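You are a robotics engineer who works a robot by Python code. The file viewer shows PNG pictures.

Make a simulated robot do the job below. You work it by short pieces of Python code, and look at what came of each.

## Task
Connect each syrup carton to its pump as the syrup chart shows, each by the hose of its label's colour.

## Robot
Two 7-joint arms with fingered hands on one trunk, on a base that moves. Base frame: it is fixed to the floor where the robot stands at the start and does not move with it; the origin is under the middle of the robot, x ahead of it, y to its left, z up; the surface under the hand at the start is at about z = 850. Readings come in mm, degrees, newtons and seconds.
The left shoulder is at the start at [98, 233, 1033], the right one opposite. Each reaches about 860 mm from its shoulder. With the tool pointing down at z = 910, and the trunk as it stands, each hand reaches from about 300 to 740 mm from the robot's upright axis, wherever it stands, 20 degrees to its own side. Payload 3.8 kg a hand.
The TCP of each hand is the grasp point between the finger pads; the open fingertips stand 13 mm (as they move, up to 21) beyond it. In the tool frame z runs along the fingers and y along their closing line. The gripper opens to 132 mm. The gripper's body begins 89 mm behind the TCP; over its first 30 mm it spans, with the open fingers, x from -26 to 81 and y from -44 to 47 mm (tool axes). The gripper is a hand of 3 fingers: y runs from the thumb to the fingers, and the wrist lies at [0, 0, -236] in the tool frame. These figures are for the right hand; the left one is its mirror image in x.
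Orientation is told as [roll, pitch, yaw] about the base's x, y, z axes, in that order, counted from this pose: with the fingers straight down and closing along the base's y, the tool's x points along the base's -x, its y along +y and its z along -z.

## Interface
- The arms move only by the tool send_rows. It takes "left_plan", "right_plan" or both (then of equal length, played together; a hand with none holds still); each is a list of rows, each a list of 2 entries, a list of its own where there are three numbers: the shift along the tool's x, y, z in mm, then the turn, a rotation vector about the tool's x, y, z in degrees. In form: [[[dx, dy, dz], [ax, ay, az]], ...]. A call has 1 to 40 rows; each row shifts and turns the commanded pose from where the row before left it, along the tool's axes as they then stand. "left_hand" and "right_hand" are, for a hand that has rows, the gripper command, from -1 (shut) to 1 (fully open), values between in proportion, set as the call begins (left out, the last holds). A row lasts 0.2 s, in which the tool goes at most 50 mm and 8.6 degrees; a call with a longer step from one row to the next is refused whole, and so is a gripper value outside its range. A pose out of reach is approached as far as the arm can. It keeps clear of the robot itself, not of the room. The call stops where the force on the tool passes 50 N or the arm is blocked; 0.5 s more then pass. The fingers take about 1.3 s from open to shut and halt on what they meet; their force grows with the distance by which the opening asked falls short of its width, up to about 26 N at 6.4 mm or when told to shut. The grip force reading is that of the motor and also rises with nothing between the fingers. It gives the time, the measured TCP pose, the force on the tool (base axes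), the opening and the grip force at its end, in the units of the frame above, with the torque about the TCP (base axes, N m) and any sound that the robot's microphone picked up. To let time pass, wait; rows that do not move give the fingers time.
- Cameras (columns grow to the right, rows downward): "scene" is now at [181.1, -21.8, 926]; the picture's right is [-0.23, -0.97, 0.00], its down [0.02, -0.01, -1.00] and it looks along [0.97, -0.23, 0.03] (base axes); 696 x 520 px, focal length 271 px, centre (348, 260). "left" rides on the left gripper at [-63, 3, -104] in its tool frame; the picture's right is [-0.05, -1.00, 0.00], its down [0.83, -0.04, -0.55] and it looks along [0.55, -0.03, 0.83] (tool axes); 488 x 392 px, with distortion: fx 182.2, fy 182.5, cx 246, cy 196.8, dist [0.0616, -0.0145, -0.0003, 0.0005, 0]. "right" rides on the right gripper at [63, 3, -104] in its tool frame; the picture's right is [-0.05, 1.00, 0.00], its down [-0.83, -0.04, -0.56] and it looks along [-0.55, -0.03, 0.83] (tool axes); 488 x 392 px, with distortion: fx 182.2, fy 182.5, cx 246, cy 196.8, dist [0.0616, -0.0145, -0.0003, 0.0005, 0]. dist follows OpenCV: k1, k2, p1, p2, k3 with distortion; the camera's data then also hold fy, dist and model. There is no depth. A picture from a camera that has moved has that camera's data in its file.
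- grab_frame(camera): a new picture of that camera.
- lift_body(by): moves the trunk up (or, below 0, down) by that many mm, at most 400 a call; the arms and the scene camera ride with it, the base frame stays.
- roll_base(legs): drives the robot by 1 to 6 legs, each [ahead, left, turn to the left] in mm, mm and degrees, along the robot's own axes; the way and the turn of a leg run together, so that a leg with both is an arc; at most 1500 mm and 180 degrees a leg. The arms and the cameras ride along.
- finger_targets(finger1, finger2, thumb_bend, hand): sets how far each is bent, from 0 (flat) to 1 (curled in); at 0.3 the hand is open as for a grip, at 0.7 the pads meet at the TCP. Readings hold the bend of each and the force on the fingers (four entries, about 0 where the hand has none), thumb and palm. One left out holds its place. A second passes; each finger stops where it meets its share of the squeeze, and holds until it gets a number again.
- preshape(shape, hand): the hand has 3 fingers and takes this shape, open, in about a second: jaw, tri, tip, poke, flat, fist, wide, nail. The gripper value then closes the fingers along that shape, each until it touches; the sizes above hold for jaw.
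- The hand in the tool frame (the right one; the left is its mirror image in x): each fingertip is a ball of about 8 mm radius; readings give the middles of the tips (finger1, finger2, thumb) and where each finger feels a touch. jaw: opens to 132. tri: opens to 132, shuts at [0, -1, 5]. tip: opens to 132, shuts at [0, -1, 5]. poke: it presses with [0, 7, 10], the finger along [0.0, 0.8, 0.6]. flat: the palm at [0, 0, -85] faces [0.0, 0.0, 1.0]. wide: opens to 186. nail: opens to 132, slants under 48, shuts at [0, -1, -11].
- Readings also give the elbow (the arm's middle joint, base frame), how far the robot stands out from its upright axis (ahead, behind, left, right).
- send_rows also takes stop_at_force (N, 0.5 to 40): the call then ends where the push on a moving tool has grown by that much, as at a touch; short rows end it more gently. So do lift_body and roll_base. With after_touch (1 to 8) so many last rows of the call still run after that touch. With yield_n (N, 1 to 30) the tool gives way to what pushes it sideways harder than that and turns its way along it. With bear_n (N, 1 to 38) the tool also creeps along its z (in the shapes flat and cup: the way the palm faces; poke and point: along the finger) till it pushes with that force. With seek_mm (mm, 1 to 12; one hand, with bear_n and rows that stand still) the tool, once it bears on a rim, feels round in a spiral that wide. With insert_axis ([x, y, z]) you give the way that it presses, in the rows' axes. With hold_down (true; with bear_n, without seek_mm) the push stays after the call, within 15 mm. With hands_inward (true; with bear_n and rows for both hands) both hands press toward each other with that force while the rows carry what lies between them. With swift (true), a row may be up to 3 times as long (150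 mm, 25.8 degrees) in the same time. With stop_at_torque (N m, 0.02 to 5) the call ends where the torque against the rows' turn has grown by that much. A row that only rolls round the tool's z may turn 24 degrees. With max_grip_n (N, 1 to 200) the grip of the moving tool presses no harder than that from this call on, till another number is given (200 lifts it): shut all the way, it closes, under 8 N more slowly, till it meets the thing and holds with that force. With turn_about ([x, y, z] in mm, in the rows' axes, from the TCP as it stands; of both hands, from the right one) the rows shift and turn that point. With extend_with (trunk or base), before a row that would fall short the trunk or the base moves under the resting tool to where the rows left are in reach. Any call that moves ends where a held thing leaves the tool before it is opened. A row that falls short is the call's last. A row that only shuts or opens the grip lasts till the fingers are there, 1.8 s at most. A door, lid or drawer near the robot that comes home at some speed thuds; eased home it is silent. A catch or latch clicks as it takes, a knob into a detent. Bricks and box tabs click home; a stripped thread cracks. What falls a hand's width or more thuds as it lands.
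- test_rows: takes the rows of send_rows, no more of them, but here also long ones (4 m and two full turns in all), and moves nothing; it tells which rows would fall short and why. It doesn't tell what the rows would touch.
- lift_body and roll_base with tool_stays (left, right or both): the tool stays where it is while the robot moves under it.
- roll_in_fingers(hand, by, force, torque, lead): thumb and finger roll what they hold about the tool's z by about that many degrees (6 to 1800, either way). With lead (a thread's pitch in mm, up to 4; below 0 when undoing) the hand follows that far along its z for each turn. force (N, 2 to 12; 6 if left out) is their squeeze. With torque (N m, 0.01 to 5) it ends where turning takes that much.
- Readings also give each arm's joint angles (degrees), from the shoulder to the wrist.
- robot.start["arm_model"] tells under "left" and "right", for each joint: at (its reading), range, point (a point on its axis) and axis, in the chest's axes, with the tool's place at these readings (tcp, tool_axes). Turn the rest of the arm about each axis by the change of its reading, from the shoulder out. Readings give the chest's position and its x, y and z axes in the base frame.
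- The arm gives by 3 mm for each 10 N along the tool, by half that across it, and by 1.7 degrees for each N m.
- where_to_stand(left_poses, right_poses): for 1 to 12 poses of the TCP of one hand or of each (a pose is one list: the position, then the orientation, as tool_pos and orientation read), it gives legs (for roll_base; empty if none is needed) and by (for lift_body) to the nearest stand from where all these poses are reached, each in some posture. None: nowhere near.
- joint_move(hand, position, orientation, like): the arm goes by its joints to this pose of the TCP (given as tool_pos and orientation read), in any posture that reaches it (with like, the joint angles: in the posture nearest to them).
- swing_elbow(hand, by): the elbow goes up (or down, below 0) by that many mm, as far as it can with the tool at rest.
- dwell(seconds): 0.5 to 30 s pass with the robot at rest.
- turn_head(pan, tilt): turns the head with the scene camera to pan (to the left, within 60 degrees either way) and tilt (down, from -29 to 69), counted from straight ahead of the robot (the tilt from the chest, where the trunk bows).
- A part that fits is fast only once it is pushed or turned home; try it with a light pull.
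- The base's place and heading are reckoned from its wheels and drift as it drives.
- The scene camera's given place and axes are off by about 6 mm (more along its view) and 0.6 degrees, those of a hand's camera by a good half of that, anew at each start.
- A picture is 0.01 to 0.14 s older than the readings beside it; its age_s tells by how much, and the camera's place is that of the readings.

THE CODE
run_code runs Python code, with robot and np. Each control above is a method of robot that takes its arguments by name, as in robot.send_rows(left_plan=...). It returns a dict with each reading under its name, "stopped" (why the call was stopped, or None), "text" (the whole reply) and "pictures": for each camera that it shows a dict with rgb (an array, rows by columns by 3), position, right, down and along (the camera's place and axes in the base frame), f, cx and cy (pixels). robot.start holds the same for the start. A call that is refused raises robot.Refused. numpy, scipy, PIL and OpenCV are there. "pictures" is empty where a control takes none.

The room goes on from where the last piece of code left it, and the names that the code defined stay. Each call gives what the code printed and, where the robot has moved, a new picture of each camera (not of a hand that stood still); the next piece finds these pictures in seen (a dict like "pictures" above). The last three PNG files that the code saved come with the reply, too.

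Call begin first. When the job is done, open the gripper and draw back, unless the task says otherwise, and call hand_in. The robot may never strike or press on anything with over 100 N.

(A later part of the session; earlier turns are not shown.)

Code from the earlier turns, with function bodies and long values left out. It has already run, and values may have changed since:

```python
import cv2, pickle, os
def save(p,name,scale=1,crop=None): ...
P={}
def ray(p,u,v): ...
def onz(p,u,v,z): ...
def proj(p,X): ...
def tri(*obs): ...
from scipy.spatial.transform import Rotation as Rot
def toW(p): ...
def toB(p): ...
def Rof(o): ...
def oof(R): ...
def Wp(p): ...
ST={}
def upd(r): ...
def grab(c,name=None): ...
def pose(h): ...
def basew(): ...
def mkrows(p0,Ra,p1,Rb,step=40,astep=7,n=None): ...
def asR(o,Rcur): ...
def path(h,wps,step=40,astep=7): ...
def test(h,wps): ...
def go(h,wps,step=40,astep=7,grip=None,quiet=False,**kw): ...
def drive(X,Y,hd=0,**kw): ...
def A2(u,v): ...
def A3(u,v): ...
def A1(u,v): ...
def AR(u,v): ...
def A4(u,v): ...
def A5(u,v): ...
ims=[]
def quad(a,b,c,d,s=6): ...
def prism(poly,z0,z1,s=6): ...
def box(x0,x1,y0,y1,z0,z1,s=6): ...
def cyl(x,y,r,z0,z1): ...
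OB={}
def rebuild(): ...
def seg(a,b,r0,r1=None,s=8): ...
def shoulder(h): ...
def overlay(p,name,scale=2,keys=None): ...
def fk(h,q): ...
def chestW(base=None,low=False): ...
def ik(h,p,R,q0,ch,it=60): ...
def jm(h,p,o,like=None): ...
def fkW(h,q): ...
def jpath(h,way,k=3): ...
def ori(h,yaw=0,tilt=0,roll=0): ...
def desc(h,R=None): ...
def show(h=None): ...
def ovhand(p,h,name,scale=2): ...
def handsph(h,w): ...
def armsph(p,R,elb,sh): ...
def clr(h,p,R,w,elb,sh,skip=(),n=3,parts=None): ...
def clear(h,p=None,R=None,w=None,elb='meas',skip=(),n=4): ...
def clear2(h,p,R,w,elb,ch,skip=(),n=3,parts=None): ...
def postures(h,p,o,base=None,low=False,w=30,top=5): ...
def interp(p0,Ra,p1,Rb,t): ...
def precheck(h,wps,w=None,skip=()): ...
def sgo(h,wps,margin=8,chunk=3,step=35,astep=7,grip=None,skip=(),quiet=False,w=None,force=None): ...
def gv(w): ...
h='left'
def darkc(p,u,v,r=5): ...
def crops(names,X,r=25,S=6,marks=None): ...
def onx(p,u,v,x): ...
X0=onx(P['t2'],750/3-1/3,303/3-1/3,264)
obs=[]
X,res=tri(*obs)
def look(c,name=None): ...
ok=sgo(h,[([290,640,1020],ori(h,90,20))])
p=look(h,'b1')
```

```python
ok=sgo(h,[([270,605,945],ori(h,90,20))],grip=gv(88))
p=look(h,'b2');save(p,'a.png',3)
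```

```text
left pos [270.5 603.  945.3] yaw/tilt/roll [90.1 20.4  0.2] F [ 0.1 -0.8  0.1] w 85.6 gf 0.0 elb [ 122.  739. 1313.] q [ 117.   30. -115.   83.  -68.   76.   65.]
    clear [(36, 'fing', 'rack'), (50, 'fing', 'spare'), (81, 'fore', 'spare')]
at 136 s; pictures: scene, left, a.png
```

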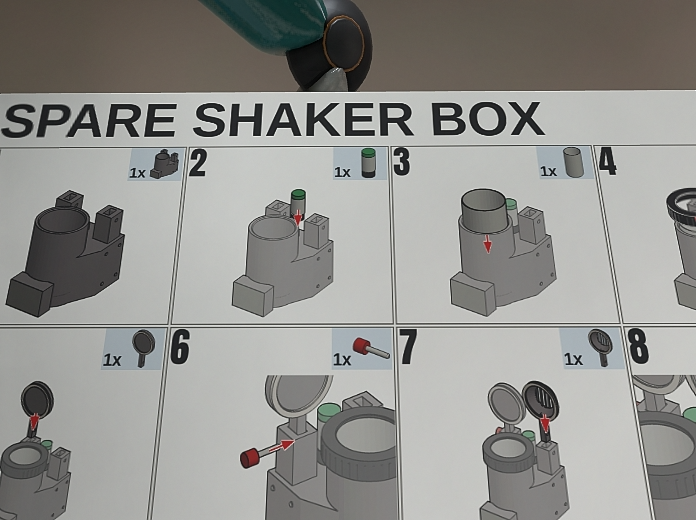

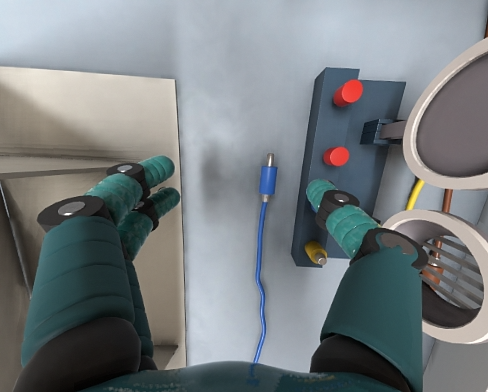

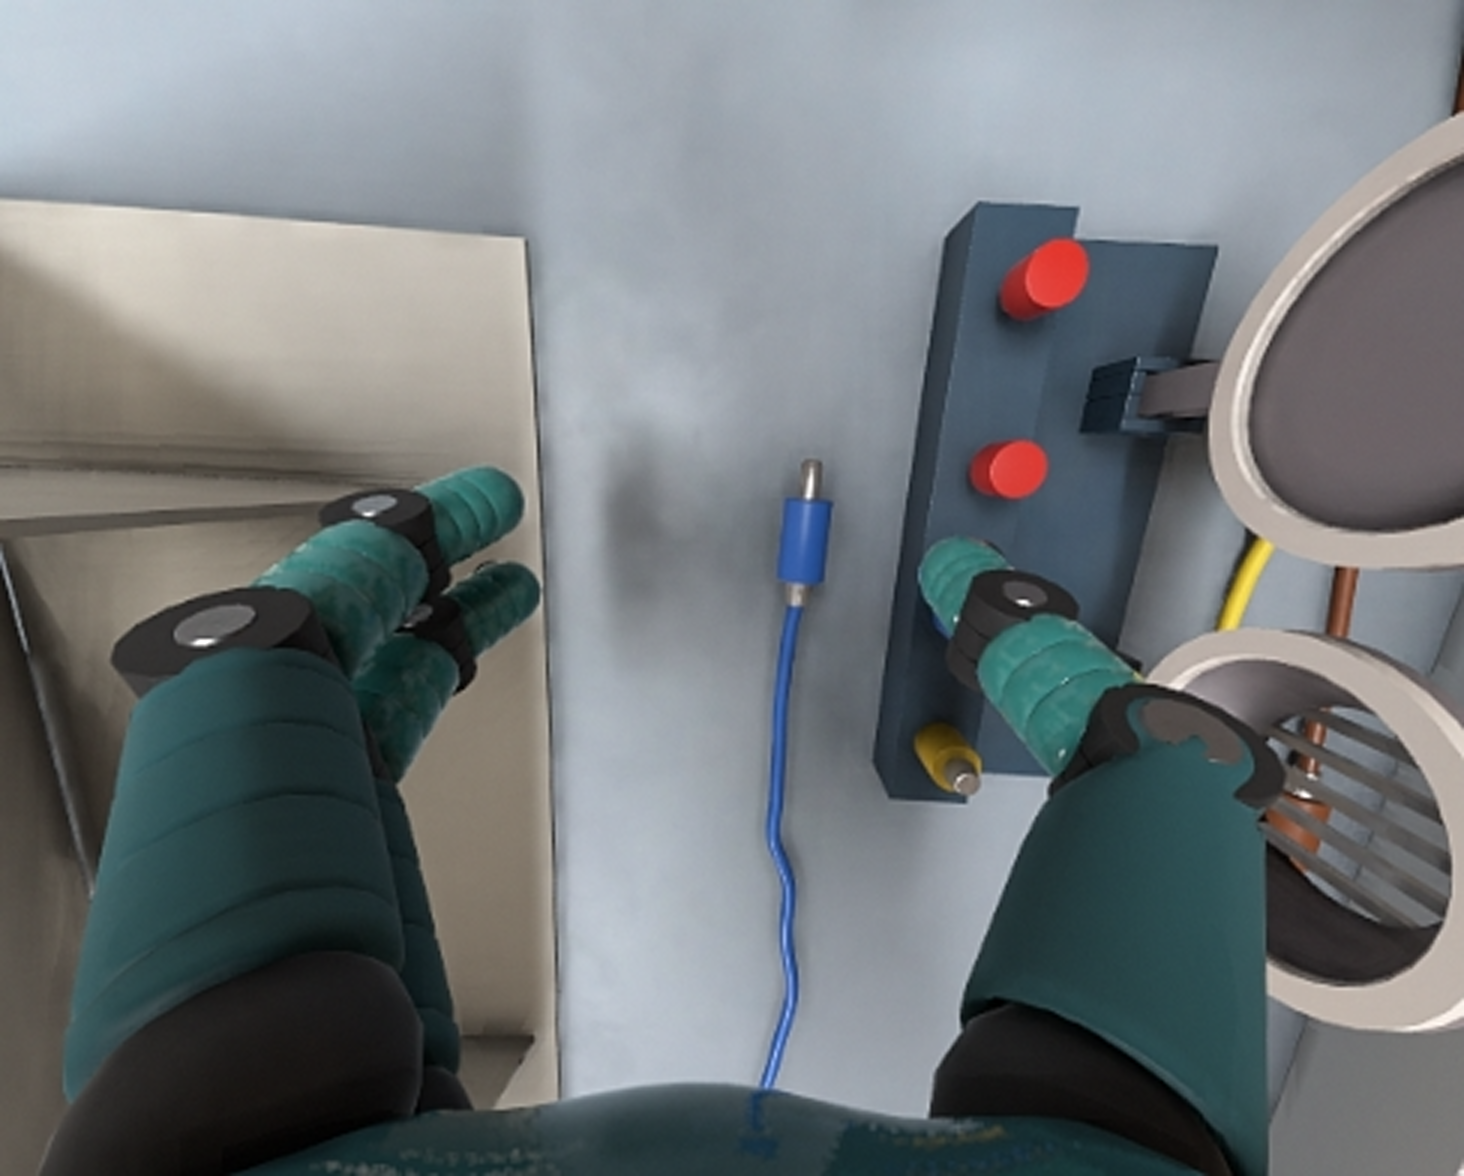

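```python
def px(n,u,v,s=3,o=(0,0)): return (P[n],(u+.5)/s-.5+o[0],(v+.5)/s-.5+o[1])
print('red1',tri(px('b1',887,424),px('b2',1058,272)))
print('red2',onz(*px('b2',1018,468),905),'yel',tri(px('b1',849,752),px('b2',965,783)),'blue',onz(*px('b1',861,656),912))
print('rack top corner',tri(px('b1',846,368),px('b2',977,202)),tri(px('b1',809,769),px('b2',888,798)))
print('chart corner',tri(px('b1',544,379),px('b2',525,238)))
for n,pts in[('b1',[(750,528),(747,553),(742,615),(741,630),(730,583),(762,585)]),('b2',[(812,460),(808,499),(801,584),(797,606),(780,540),(828,544)])]:
    print(n,[onz(*px(n,*q),861).round(1) for q in pts])
ok=sgo(h,[([262,720,900],ori(h,90,20))],quiet=True,grip=gv(20)) and sgo(h,[([250,750,885],ori(h,90,0))])
r=go(h,[([250,750,855],None)],step=2,stop_at_force=3)
print(r['text'])
```

```text
red1 (array([350.6, 679.9, 901.3]), [1.2, 1.2])
red2 [348.5 629.  905. ] yel (array([345.1, 533.4, 910.7]), [1.0, 1.0]) blue [346.1 582.1 912. ]
rack top corner (array([336.2, 704.8, 875.9]), [0.9, 0.9]) (array([333. , 505.1, 878.9]), [0.4, 0.4])
chart corner (array([191.6, 697.9, 844.8]), [0.7, 0.7])
b1 [array([296.4, 630.3, 861. ]), array([295.5, 617.4, 861. ]), array([294.3, 584. , 861. ]), array([294.2, 575.7, 861. ]), array([287.3, 601.2, 861. ]), array([304.1, 600.7, 861. ])]
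b2 [array([296.6, 629. , 861. ]), array([296.3, 615.1, 861. ]), array([296.2, 582.9, 861. ]), array([295.3, 574.1, 861. ]), array([287. , 599.5, 861. ]), array([305.1, 598.8, 861. ])]
ABORT predicted [((-5, 'cam', 'tonic'), [107.0, 62.0, -119.0, 100.0, -74.0, 54.0, 49.0])] 0
left pos [263.8 718.5 898.3] yaw/tilt/roll [90.  20.1  0.1] F [-0.5 -0.   0. ] w 18.9 gf 0.1 elb [ 112.  820. 1305.] q [ 113.   43. -123.   94.  -77.   67.   63.]
    clear [(38, 'fing', 'rack'), (46, 'fing', 'spare'), (51, 'fore', 'spare')]
left pos [251.8 742.1 869.4] yaw/tilt/roll [90.  20.1  0.1] F [ 0.5 -0.1  1.8] w 19.2 gf 0.1 elb [ 113.  829. 1291.] q [ 110.   45. -125.   96.  -81.   64.   65.]
    clear [(28, 'fing', 'spare'), (31, 'fore', 'spare'), (36, 'cam', 'tonic')]
STOPPED stopped in row 23 (left hand): the force on the tool changed by as much as was asked; the commanded pose now lies on the row's line, as far along as the tool got
time_s: 143.5
left_tool_pos: [1100.6, 233.7, 869.4]
left_orientation: [0.1, -20.1, 19.6]
left_wrist_force: [0.1, -0.5, 1.8]
left_moment: [-0.02, 0.03, 0.01]
left_grip_width: 19.2
left_finger_force: 0.1
left_shape: jaw
left_bend: [0.64, 0.65, 0.65]
left_finger forces: [0.1, 1.8, 0.0, 0.0, 0.1, 0.0]
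left_fingertips: [[-11.4, 17.9, 4.2], [12.0, 16.6, 4.6], [0.0, -19.1, 4.6]]
left_touch: [-, [15.2, 16.1, 13.9], -]
left_joint angles: [110.3, 45.1, -125.0, 96.3, -81.2, 63.6, 64.6]
left_elbow: [1136.4, 393.6, 1291.0]
right_tool_pos: [579.7, 139.0, 1280.8]
right_orientation: [-0.2, 50.1, 109.4]
right_wrist_force: [0.6, 0.6, 0.4]
right_moment: [-0.04, 0.02, 0.02]
right_grip_width: 19.5
right_finger_force: 0.1
right_shape: jaw
right_bend: [0.64, 0.64, 0.64]
right_finger forces: [0.0, 0.1, 0.0, 0.0, 0.0, 0.0]
right_fingertips: [[12.1, 18.0, 4.2], [-11.5, 17.4, 4.7], [0.4, -19.0, 3.8]]
right_joint angles: [106.5, 103.4, -47.4, 135.9, -85.1, 85.8, -26.6]
right_elbow: [243.7, 334.9, 1324.1]
left joints allow a turn about the tool's z of: [230.0, -110.0]
trunk travel left (down, up): [-481.0, 0.0]
robot x, y, heading: [718.0, 585.6, -70.3]
stands out: [523.0, 280.0, 408.0, 600.0]
chest position: [711.8, 603.8, 1183.1]
chest axes: [[0.3343, -0.9345, -0.122], [0.9416, 0.3368, 0.0], [0.0411, -0.1149, 0.9925]]
head pan, tilt: [-0.1, 19.9]
stopped in row 23 (left hand): the force on the tool changed by as much as was asked; the commanded pose now lies on the row's line, as far along as the tool got
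at 143 s; pictures: scene, left
```

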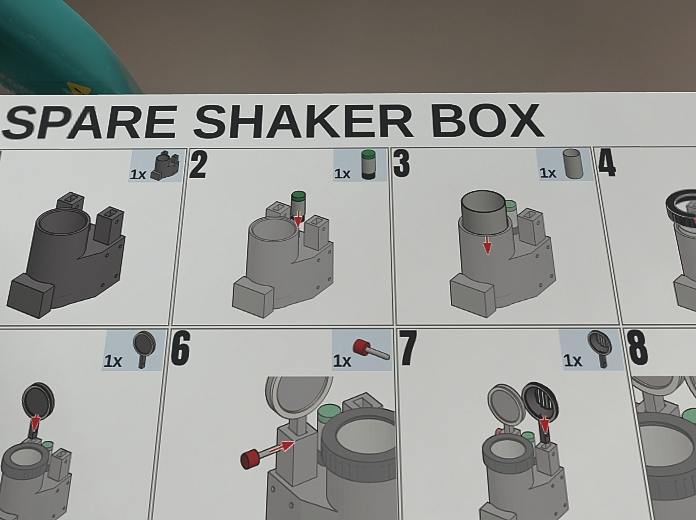

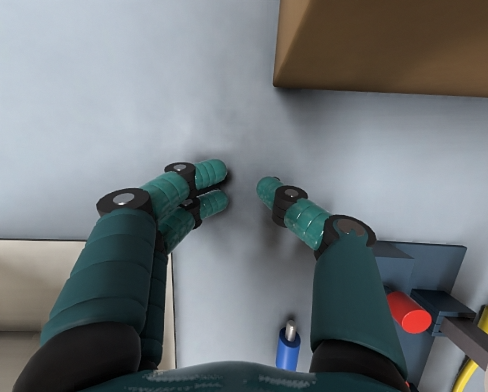

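```python
ZT=851.
OB['rack']=np.vstack([box(333,423,504,706,851,878)]+[cyl(347,y,9,878,903) for y in(680,629,582,533)]+[cyl(346,y,4,903,912) for y in(582,533)]+[box(380,412,620,697,880,992),box(380,412,520,597,880,992)])
rebuild()
assert sgo(h,[([255,735,900],None),([268,620,925],ori(h,90,12))],quiet=True)
upd(robot.swing_elbow(hand=h,by=25))
assert sgo(h,[([268,592.5,915],ori(h,90,12))],grip=gv(82))
print(precheck(h,[([268,592.5,868],None)]))
assert sgo(h,[([268,592.5,878],None)],margin=0,force=4,step=10)
p=look(h,'b3');save(p,'a.png',3)
```

```text
left pos [266.8 591.2 915.7] yaw/tilt/roll [90.2 12.  -0.2] F [0.5 0.1 0.8] w 68.0 gf 0.1 elb [ 118.  735. 1319.] q [ 118.   30. -122.   86.  -62.   62.   62.]
    clear [(24, 'fing', 'rack'), (44, 'fing', 'spare'), (68, 'fore', 'spare')]
([((7, 'fing', 'rack'), [114.0, 27.0, -124.0, 83.0, -65.0, 58.0, 64.0])], 0)
left pos [269.6 593.1 879.7] yaw/tilt/roll [90.1 12.  -0.3] F [ 0.1 -0.   0.9] w 79.2 gf 0.0 elb [ 124.  732. 1294.] q [ 115.   28. -123.   84.  -64.   59.   63.]
    clear [(7, 'fing', 'rack'), (21, 'fing', 'spare'), (50, 'fore', 'spare')]
at 150 s; pictures: scene, left, a.png
```

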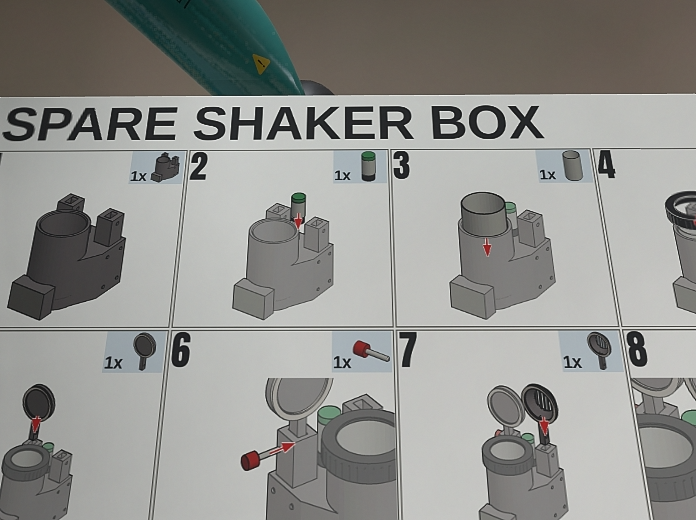

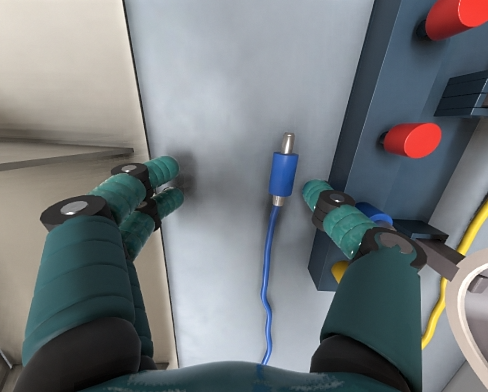

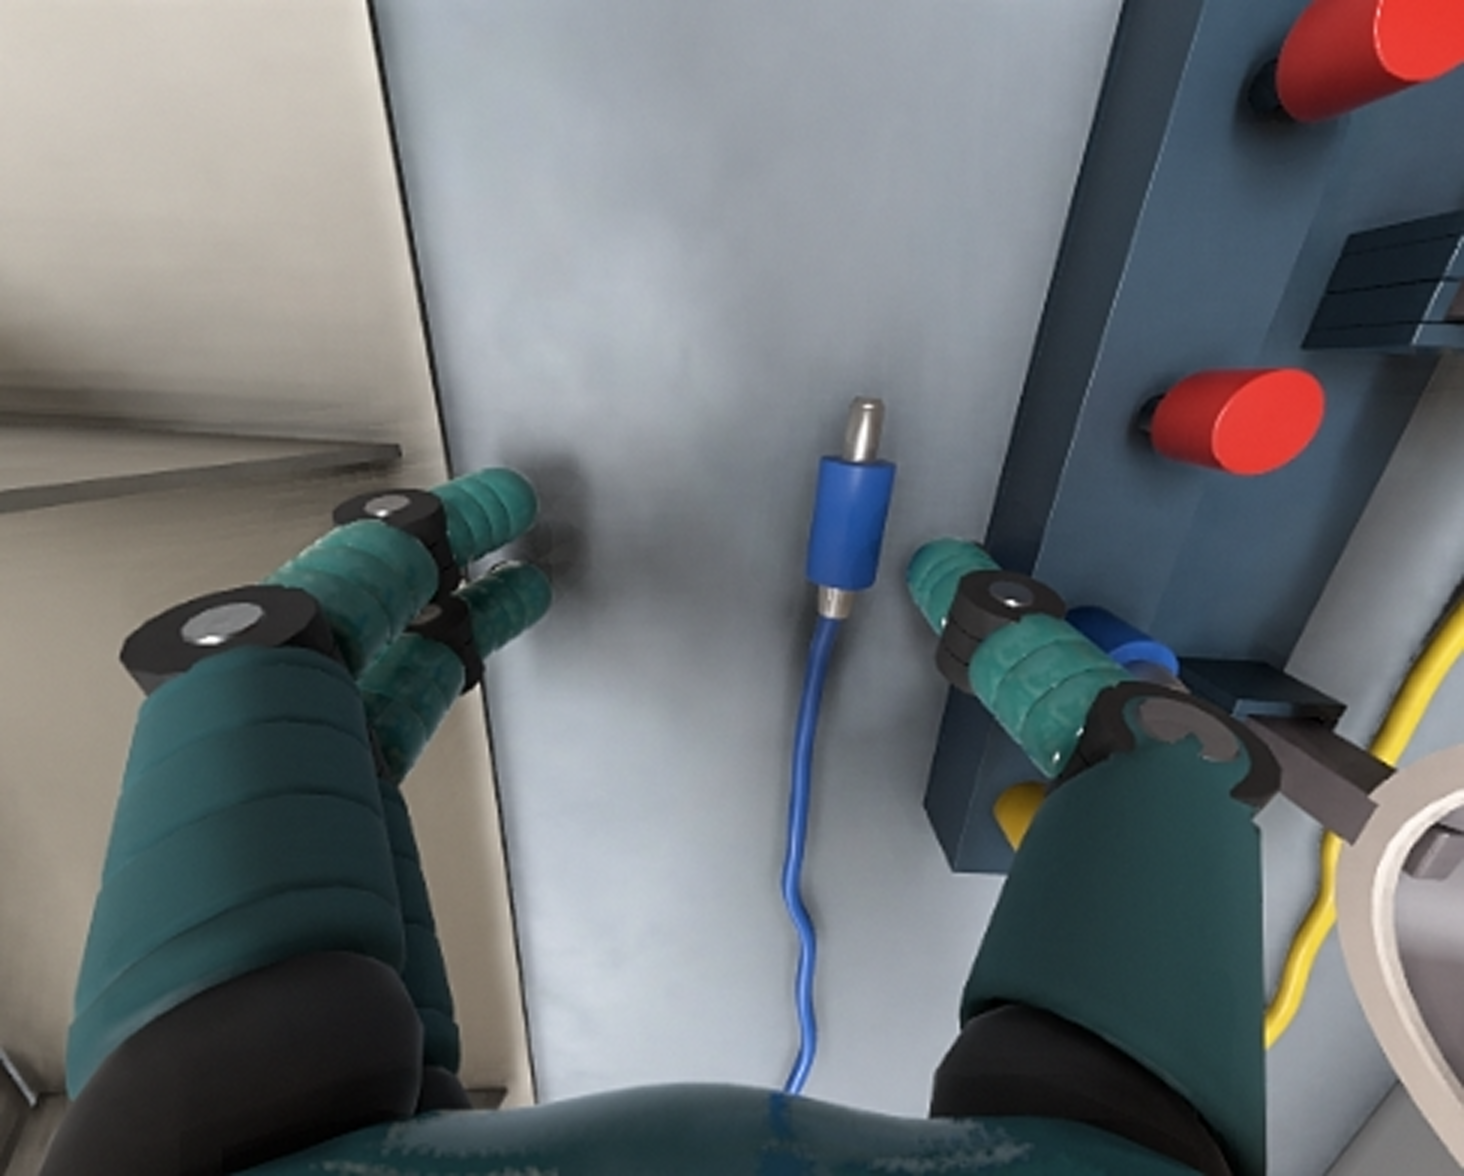

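```python
def grip(h,w,n=2,**kw):
    r=upd(robot.send_rows(**{h+'_plan':[[[0,0,0],[0,0,0]]]*n,h+'_hand':gv(w)},**kw)); return r
def fing(h): print(' w',ST[h+'_grip_width'],'gf',ST[h+'_finger_force'],'ff',ST[h+'_finger forces'],'tips',ST[h+'_fingertips'],'touch',ST.get(h+'_touch'))
r=go(h,[([269,596,869],None)],step=3,stop_at_force=3)
for w in(64,50,36): grip(h,w)
show(h);fing(h)
p=look(h,'b4');save(p,'a.png',5,(150,110,350,260))
```

```text
left pos [268.1 595.  868.3] yaw/tilt/roll [90.1 12.  -0.3] F [-0.6 -0.4  0.4] w 79.2 gf 0.0 elb [ 124.  731. 1288.] q [ 114.   27. -124.   83.  -65.   58.   64.]
    clear [(5, 'fing', 'rack'), (14, 'fing', 'spare'), (43, 'fore', 'spare')]
left pos [268.1 594.9 868.3] yaw/tilt/roll [90.1 11.9 -0.3] F [ 0.9  0.5 -0.4] w 35.5 gf 0.1 elb [ 124.  731. 1288.] q [ 114.   27. -124.   83.  -65.   58.   64.]
    clear [(13, 'fing', 'rack'), (26, 'fing', 'spare'), (43, 'fore', 'spare')]
 w 35.5 gf 0.1 ff [0.1, 0.0, 0.1, 0.0, 0.1, 0.1] tips [[-11.4, 24.4, 5.1], [12.0, 25.4, 4.8], [0.4, -26.9, 4.6]] touch [None, [15.2, 16.1, 13.9], None]
at 156 s; pictures: scene, left, a.png
```

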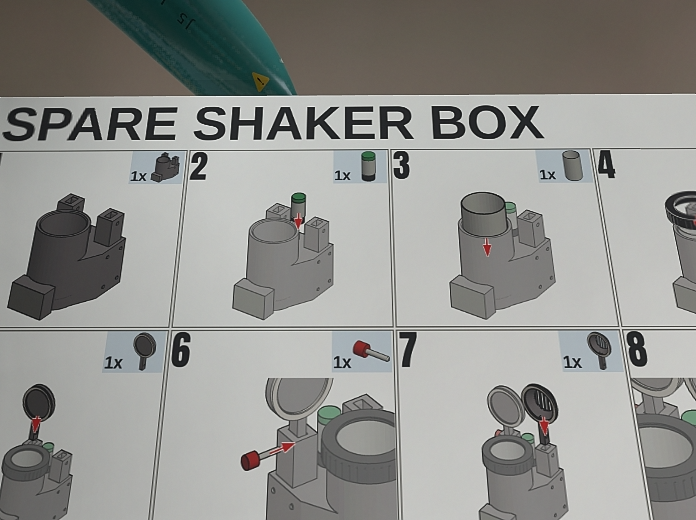

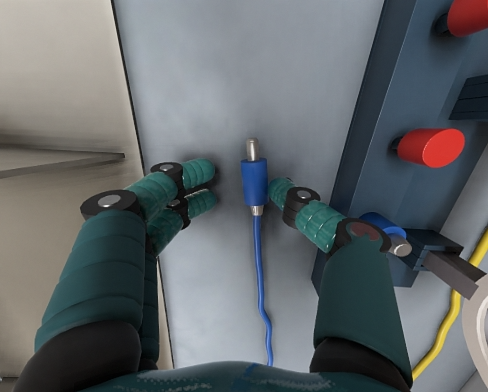

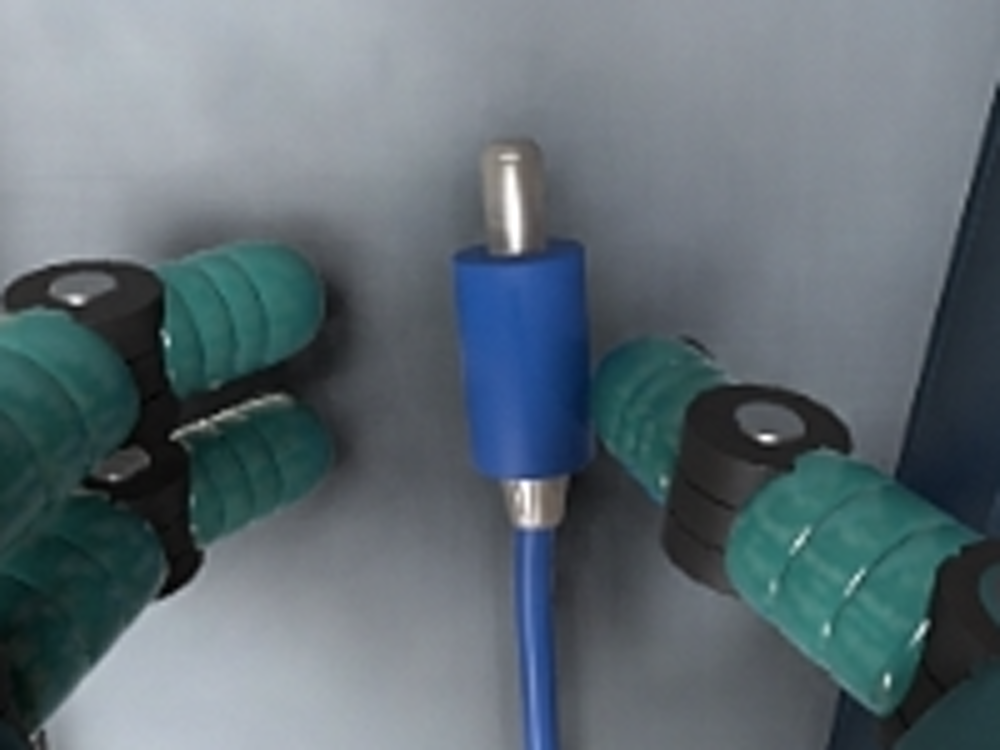

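```python
def plugpts(c,a):
    "outline circles of a plug: c = body centre, a = unit axis toward the pin"
    a=np.array(a,float)/np.linalg.norm(a);u=np.cross(a,[0.01,0.02,1]);u/=np.linalg.norm(u);v=np.cross(a,u)
    t=np.linspace(0,2*np.pi,32)[:,None];ring=lambda s,r:np.array(c)+a*s+r*(u*np.cos(t)+v*np.sin(t))
    return {'body':np.vstack([ring(-16,9),ring(16,9)]),'pin':np.vstack([ring(16,4),ring(28,4),ring(30,2.8)]),'fer':np.vstack([ring(-16,4.7),ring(-24,3.6)])}
def drawplug(p,c,a,S=6,r=55,extra=()):
    u,v=proj(p,c)[0];x0,y0=int(round(u))-r,int(round(v))-r
    im=cv2.copyMakeBorder(p['rgb'],300,300,300,300,0)[y0+300:y0+300+2*r,x0+300:x0+300+2*r]
    im=cv2.resize(im,None,fx=S,fy=S,interpolation=cv2.INTER_CUBIC)
    for k,pts in plugpts(c,a).items():
        q=((proj(p,pts)-[x0,y0]+.5)*S-.5).astype(np.float32);cv2.polylines(im,[cv2.convexHull(q).round().astype(np.int32)],True,(255,0,255),1)
    for M in extra:
        u,v=proj(p,M)[0];cv2.drawMarker(im,(int((u-x0+.5)*S),int((v-y0+.5)*S)),(0,255,0),cv2.MARKER_CROSS,9,1)
    cv2.putText(im,'%d,%d x%d'%(x0,y0,S),(2,12),0,.45,(255,255,0));return im
def tips(h):
    p,R=pose(h);return np.array(ST[h+'_fingertips'])@R.T+p
a_,b_,t_=[onz(*px('b4',u,v,5,(150,110)),860) for u,v in[(531,466),(519,251),(512,140)]]
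print(a_,b_,t_);ax=(t_-a_)/np.linalg.norm(t_-a_);c=t_-30*ax;print(c,np.degrees(np.arctan2(ax[1],ax[0])));print(tips(h))
save(drawplug(P['b4'],c,ax,8,60,tips(h)),'a.png')
```

```text
[275.5 582.1 860. ] [271.6 613.8 860. ] [269.8 627.9 860. ]
[273.5 598.1 860. ] 97.12184081106736
[[242.3 607.7 865.6]
 [242.8 584.1 861. ]
 [295.  595.6 863.9]]
at 156 s; pictures: a.png
```

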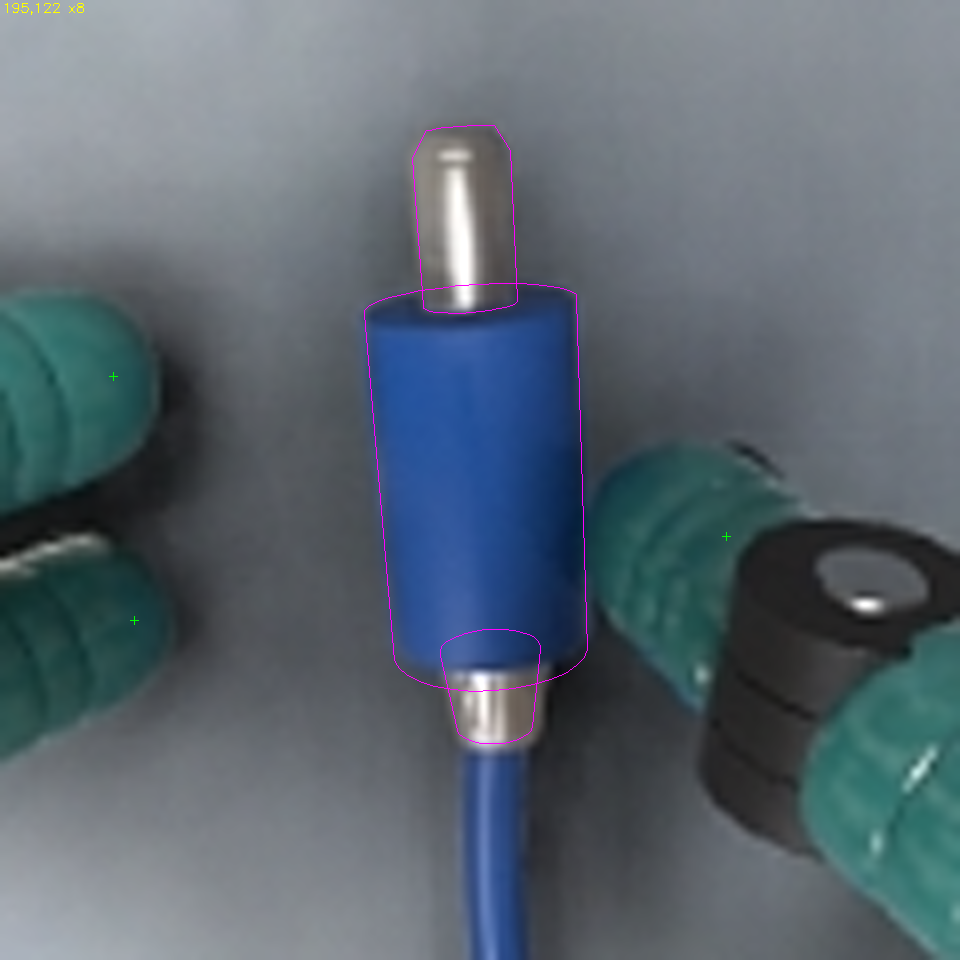

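```python
def plugpts(c,a):
    a=np.array(a,float)/np.linalg.norm(a);u=np.cross(a,[0.01,0.02,1]);u/=np.linalg.norm(u);v=np.cross(a,u)
    t=np.linspace(0,2*np.pi,32)[:,None];ring=lambda s,r:np.array(c)+a*s+r*(u*np.cos(t)+v*np.sin(t))
    return {'body':np.vstack([ring(-15,9),ring(15,9)]),'pin':np.vstack([ring(15,4),ring(27,4),ring(29,2.8)]),'fer':np.vstack([ring(-15,5.3),ring(-25,4)])}
def upd(r):
    for a in('left','right'): ST.pop(a+'_touch',None) if a+'_tool_pos' in r else None
    for k,v in r.items():
        if k not in('pictures','text'): ST[k]=v
    if 'sound' in r.get('text','').lower(): print('SOUND:',[l for l in r['text'].split('\n') if 'sound' in l.lower()])
    return r
r=go(h,[([269,593,867.8],None)],step=2,quiet=True)
grip(h,0,n=5,max_grip_n=7);show(h);fing(h)
p=look(h,'b5');a1=cv2.resize(p['rgb'][120:250,170:320],None,fx=5,fy=5,interpolation=cv2.INTER_CUBIC)
grip(h,0,n=3,max_grip_n=20);fing(h)
r=go(h,[([269,593,900],None)],step=8);fing(h)
p=look(h,'b6');a2=cv2.resize(p['rgb'][120:250,170:320],None,fx=5,fy=5,interpolation=cv2.INTER_CUBIC)
save(np.hstack([a1,a2]),'a.png')
```

```text
left pos [270.1 593.3 868.3] yaw/tilt/roll [90.1 12.  -0.3] F [-0.9 -0.  -0.6] w 14.7 gf 6.8 elb [ 129.  731. 1286.] q [ 113.   27. -124.   83.  -65.   58.   64.]
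    clear [(15, 'fing', 'rack'), (34, 'fing', 'spare'), (45, 'fore', 'spare')]
 w 14.7 gf 6.8 ff [2.6, 2.9, 0.1, 0.0, 5.2, 0.0] tips [[-11.6, 14.5, 5.0], [11.8, 13.2, 5.2], [0.5, -15.0, 2.2]] touch [[-11.6, 7.3, 7.3], [10.8, 6.9, 5.3], [1.1, -9.1, 6.5]]
 w 13.7 gf 20.0 ff [7.6, 8.4, 0.0, 0.0, 15.7, 0.0] tips [[-12.4, 13.0, 4.8], [11.8, 13.2, 5.2], [-0.1, -13.8, 4.2]] touch [[-11.6, 8.1, 6.8], [11.4, 7.5, 5.2], [1.5, -9.3, 4.5]]
left pos [267.7 594.2 899.5] yaw/tilt/roll [90.  12.1  0.2] F [ 0.6 -0.5  0.1] w 13.7 gf 19.7 elb [ 123.  736. 1305.] q [ 116.   29. -122.   84.  -63.   62.   62.]
    clear [(32, 'fing', 'rack'), (52, 'fing', 'spare'), (60, 'fore', 'spare')]
 w 13.7 gf 19.7 ff [7.3, 8.4, 0.0, 0.1, 15.5, 0.0] tips [[-12.4, 13.0, 4.8], [11.8, 13.2, 5.2], [-0.1, -13.8, 4.2]] touch [[-11.1, 7.9, 7.4], [11.0, 7.0, 5.0], [1.3, -8.0, 5.6]]
at 162 s; pictures: scene, left, a.png
```

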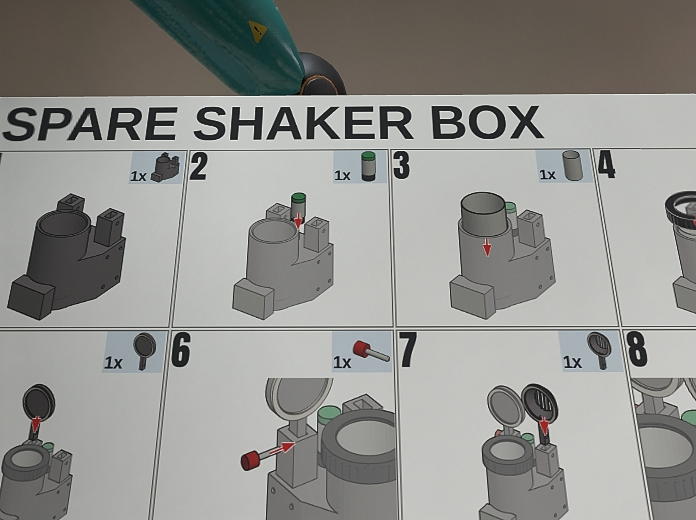

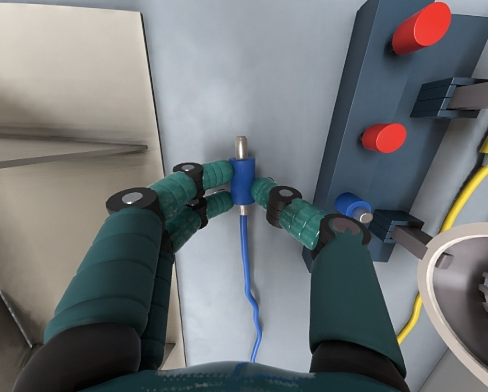

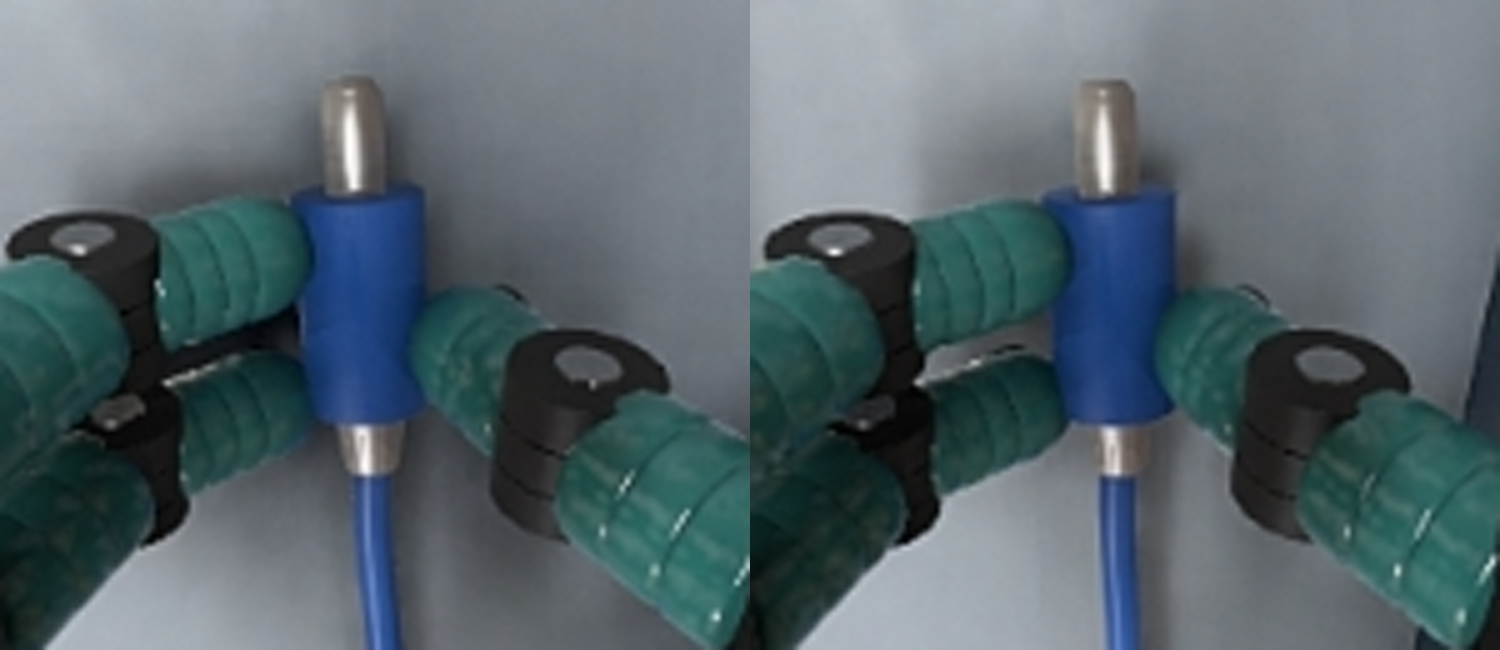

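```python
assert sgo(h,[([270,620,1000],ori(h,90,12)),([250,770,1130],ori(h,45,12))]);fing(h)
drive(-290,640,0)
show(h)
```

```text
left pos [ 250.6  769.4 1129.7] yaw/tilt/roll [44.5 11.6  0.2] F [0.2 0.  0.2] w 13.4 gf 19.8 elb [  -9.  924. 1404.] q [ 138.   72. -118.  103.  -66.   79.    1.]
    clear [(98, 'fing', 'spare'), (115, 'cam', 'spare'), (118, 'fing', 'tonic')]
 w 13.4 gf 19.8 ff [7.9, 8.0, 0.1, 0.1, 15.3, 0.0] tips [[-12.4, 13.0, 4.8], [11.8, 13.2, 5.2], [-0.1, -15.9, 3.0]] touch [[-11.3, 8.7, 6.9], [10.9, 7.7, 4.7], [1.7, -9.1, 5.5]]
base [-290.2  642.5   -0.3] None
left pos [ 172.5  907.2 1129.3] yaw/tilt/roll [44.5 11.6  0.3] F [-0.4  0.1 -0.7] w 13.4 gf 19.7 elb [ -91. 1066. 1402.] q [ 138.   71. -118.  103.  -66.   79.    1.]
    clear [(78, 'fing', 'chart'), (122, 'fing', 'pump4'), (137, 'fing', 'tonic')]
at 169 s; pictures: scene, right, left
```

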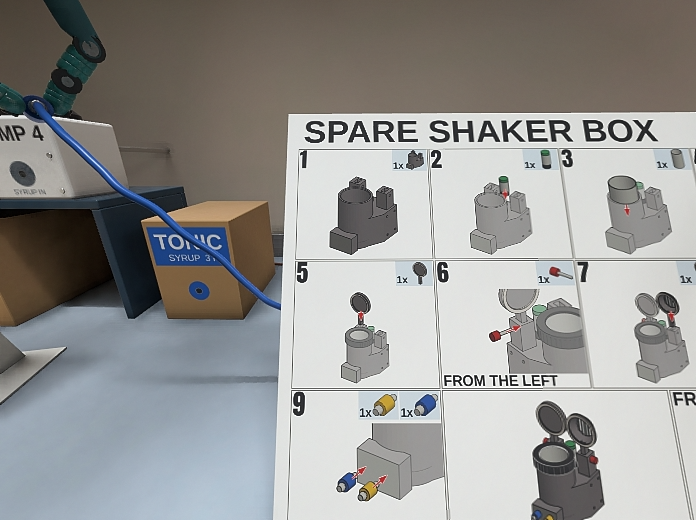

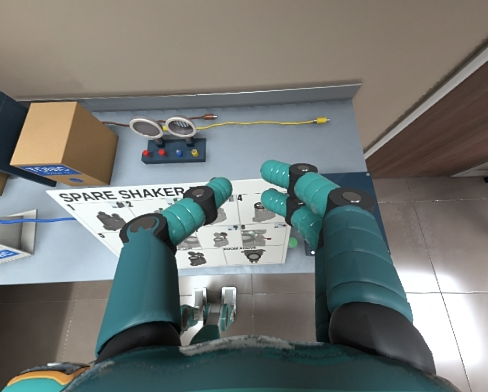

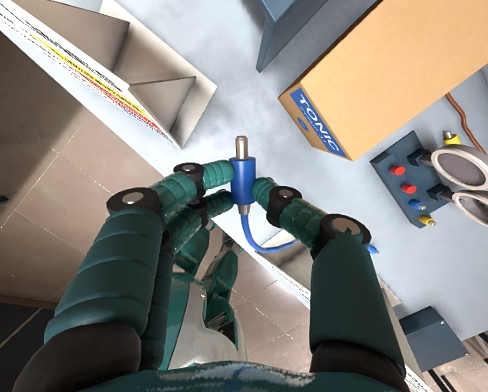

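```python
assert sgo(h,[([190,900,1230],ori(h,30,12))],quiet=True)
drive(-330,810,0,tool_stays='left')
upd(robot.turn_head(pan=0,tilt=10))
show(h)
```

```text
base [-332.3  811.1    0.1] None
left pos [ 188.6  902.4 1231.4] yaw/tilt/roll [30.2 11.9 -0.2] F [-0.  -0.4 -0.6] w 12.8 gf 20.0 elb [ -72. 1082. 1428.] q [ 136.   42. -106.   69.  -57.   90.  -13.]
    clear [(147, 'fing', 'pump4'), (156, 'fing', 'chart'), (212, 'fing', 'shelf')]
at 176 s; pictures: scene, right, left
```

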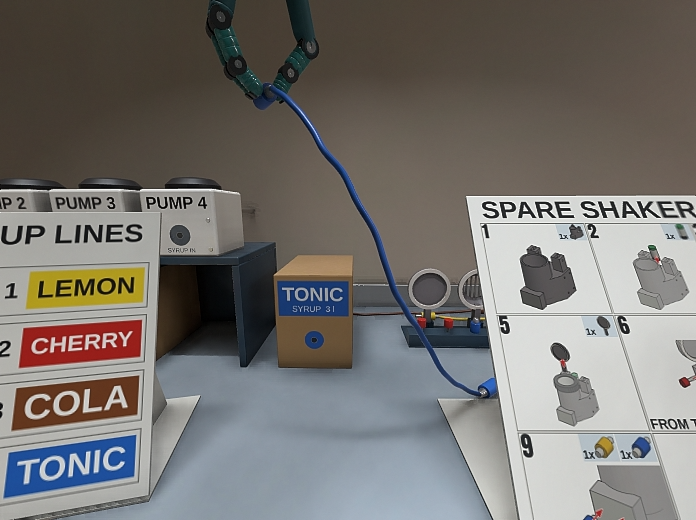

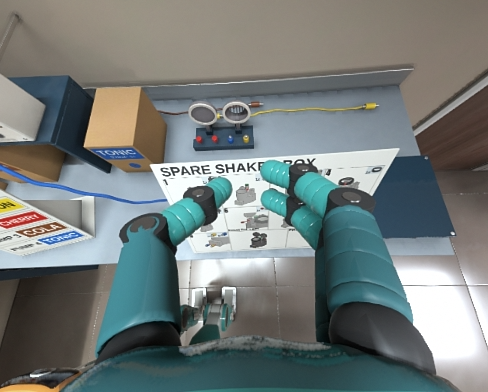

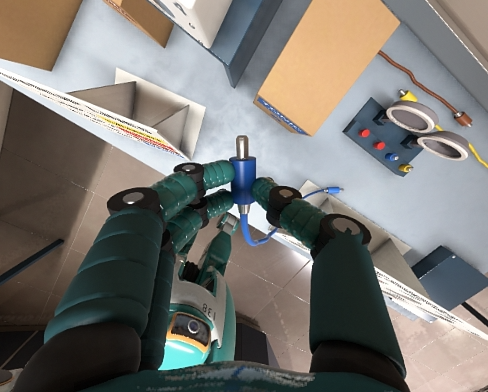

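```python
assert sgo(h,[([195,945,1290],ori(h,30,12))],quiet=True,step=15)
p=look('scene');save(p,'a.png',1.5)
assert sgo(h,[([160,900,1100],ori(h,10,12))],quiet=True,step=20)
upd(robot.turn_head(pan=10,tilt=20))
CAL=[]
def snap(tag):
    s=look('scene');l=grab(h);CAL.append(dict(s=s,l=l,pose=pose(h),tag=tag));P['s_'+tag]=s;P['l_'+tag]=l
for i,(pp,yaw) in enumerate([([120,880,1040],-50),([60,850,1020],-60),([110,880,960],50),([200,870,940],-30)]):
    assert sgo(h,[(pp,ori(h,yaw,12))],quiet=True,step=25)
    snap('c%d'%i)
show(h)
TIPL=np.array([-33,0,12.]) 
ims=[crops(['s_c%d'%i],CAL[i]['pose'][0]+CAL[i]['pose'][1]@np.array([-15,0,8]),r=45,S=6) for i in range(4)]
save(np.vstack([np.hstack(ims[:2]),np.hstack(ims[2:])]),'b.png')
```

```text
ABORT stopped in row 3 (left hand): the held thing left the tool; the commanded pose is now the measured one 1.5331002255234323 0.2524216771012697 []
left pos [ 176.9  923.7 1195.8] yaw/tilt/roll [19.8 11.8  0.1] F [0.5 0.1 0.6] w 0.0 gf 10.1 elb [ -76. 1127. 1420.] q [ 134.   50. -104.   82.  -60.   84.  -18.]
    clear [(115, 'fing', 'chart'), (121, 'fing', 'pump4'), (179, 'fing', 'shelf')]
STOPPED stopped in row 3 (left hand): the held thing left the tool; the commanded pose is now the measured one
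Traceback (most recent call last):
  File "code38", line 4, in <module>
    assert sgo(h,[([160,900,1100],ori(h,10,12))],quiet=True,step=20)
           ~~~^^^^^^^^^^^^^^^^^^^^^^^^^^^^^^^^^^^^^^^^^^^^^^^^^^^^^^
AssertionError
at 183 s; pictures: scene, left, a.png
```

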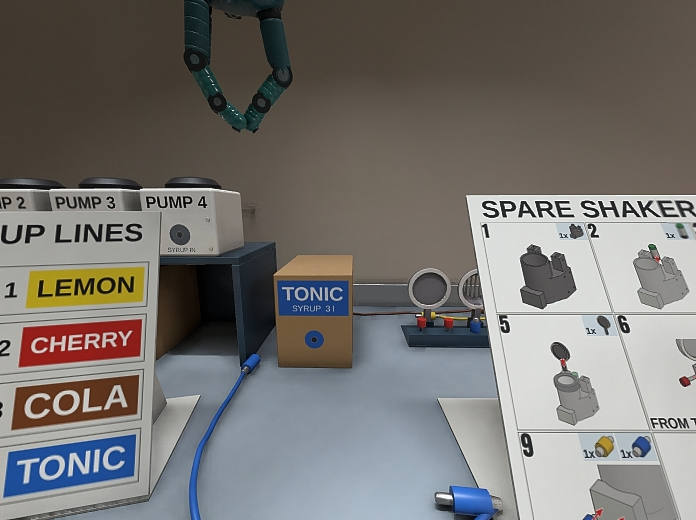

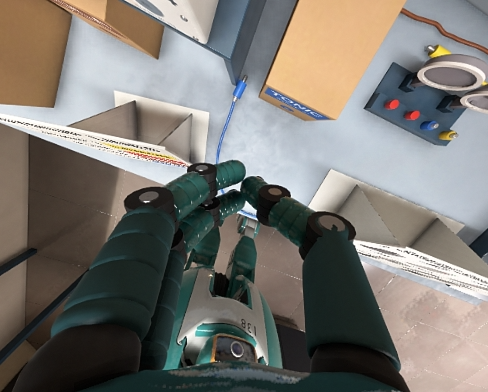

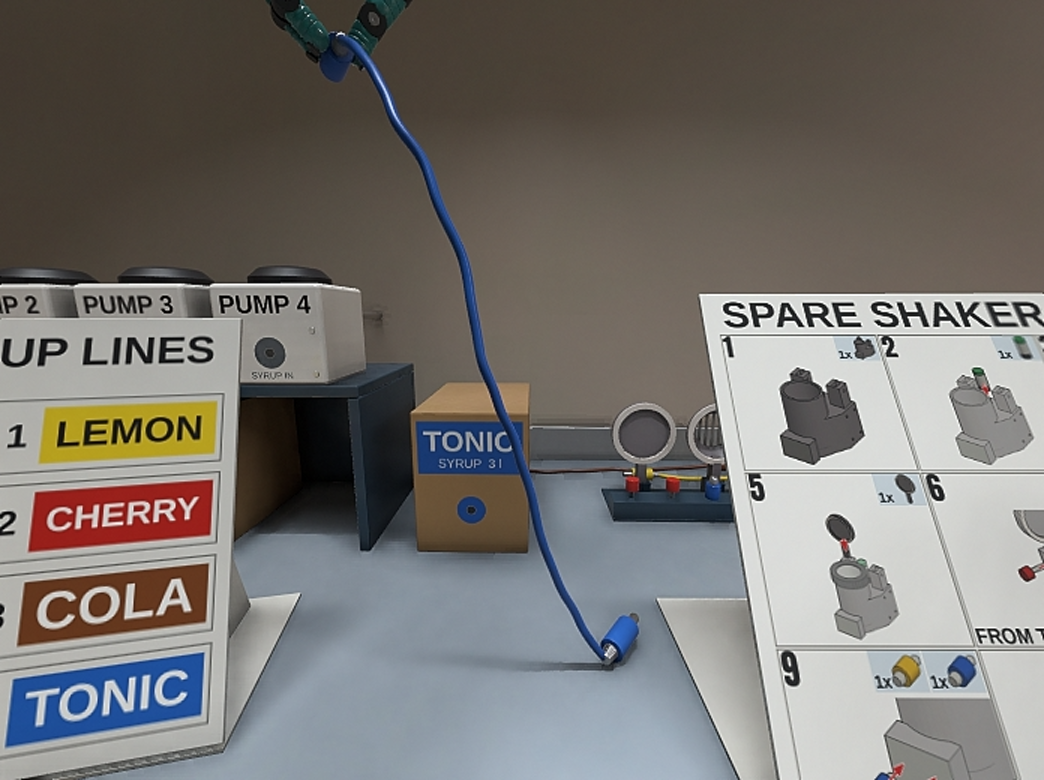

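```python
assert sgo(h,[([130,870,1060],ori(h,0,30))],grip=1,quiet=True)
upd(robot.turn_head(pan=5,tilt=45))
p=look(h,'d1');save(p,'a.png',3)
p=grab('scene','d1s');save(p,'b.png',2)
```

```text
at 188 s; pictures: scene, left, a.png, b.png
```

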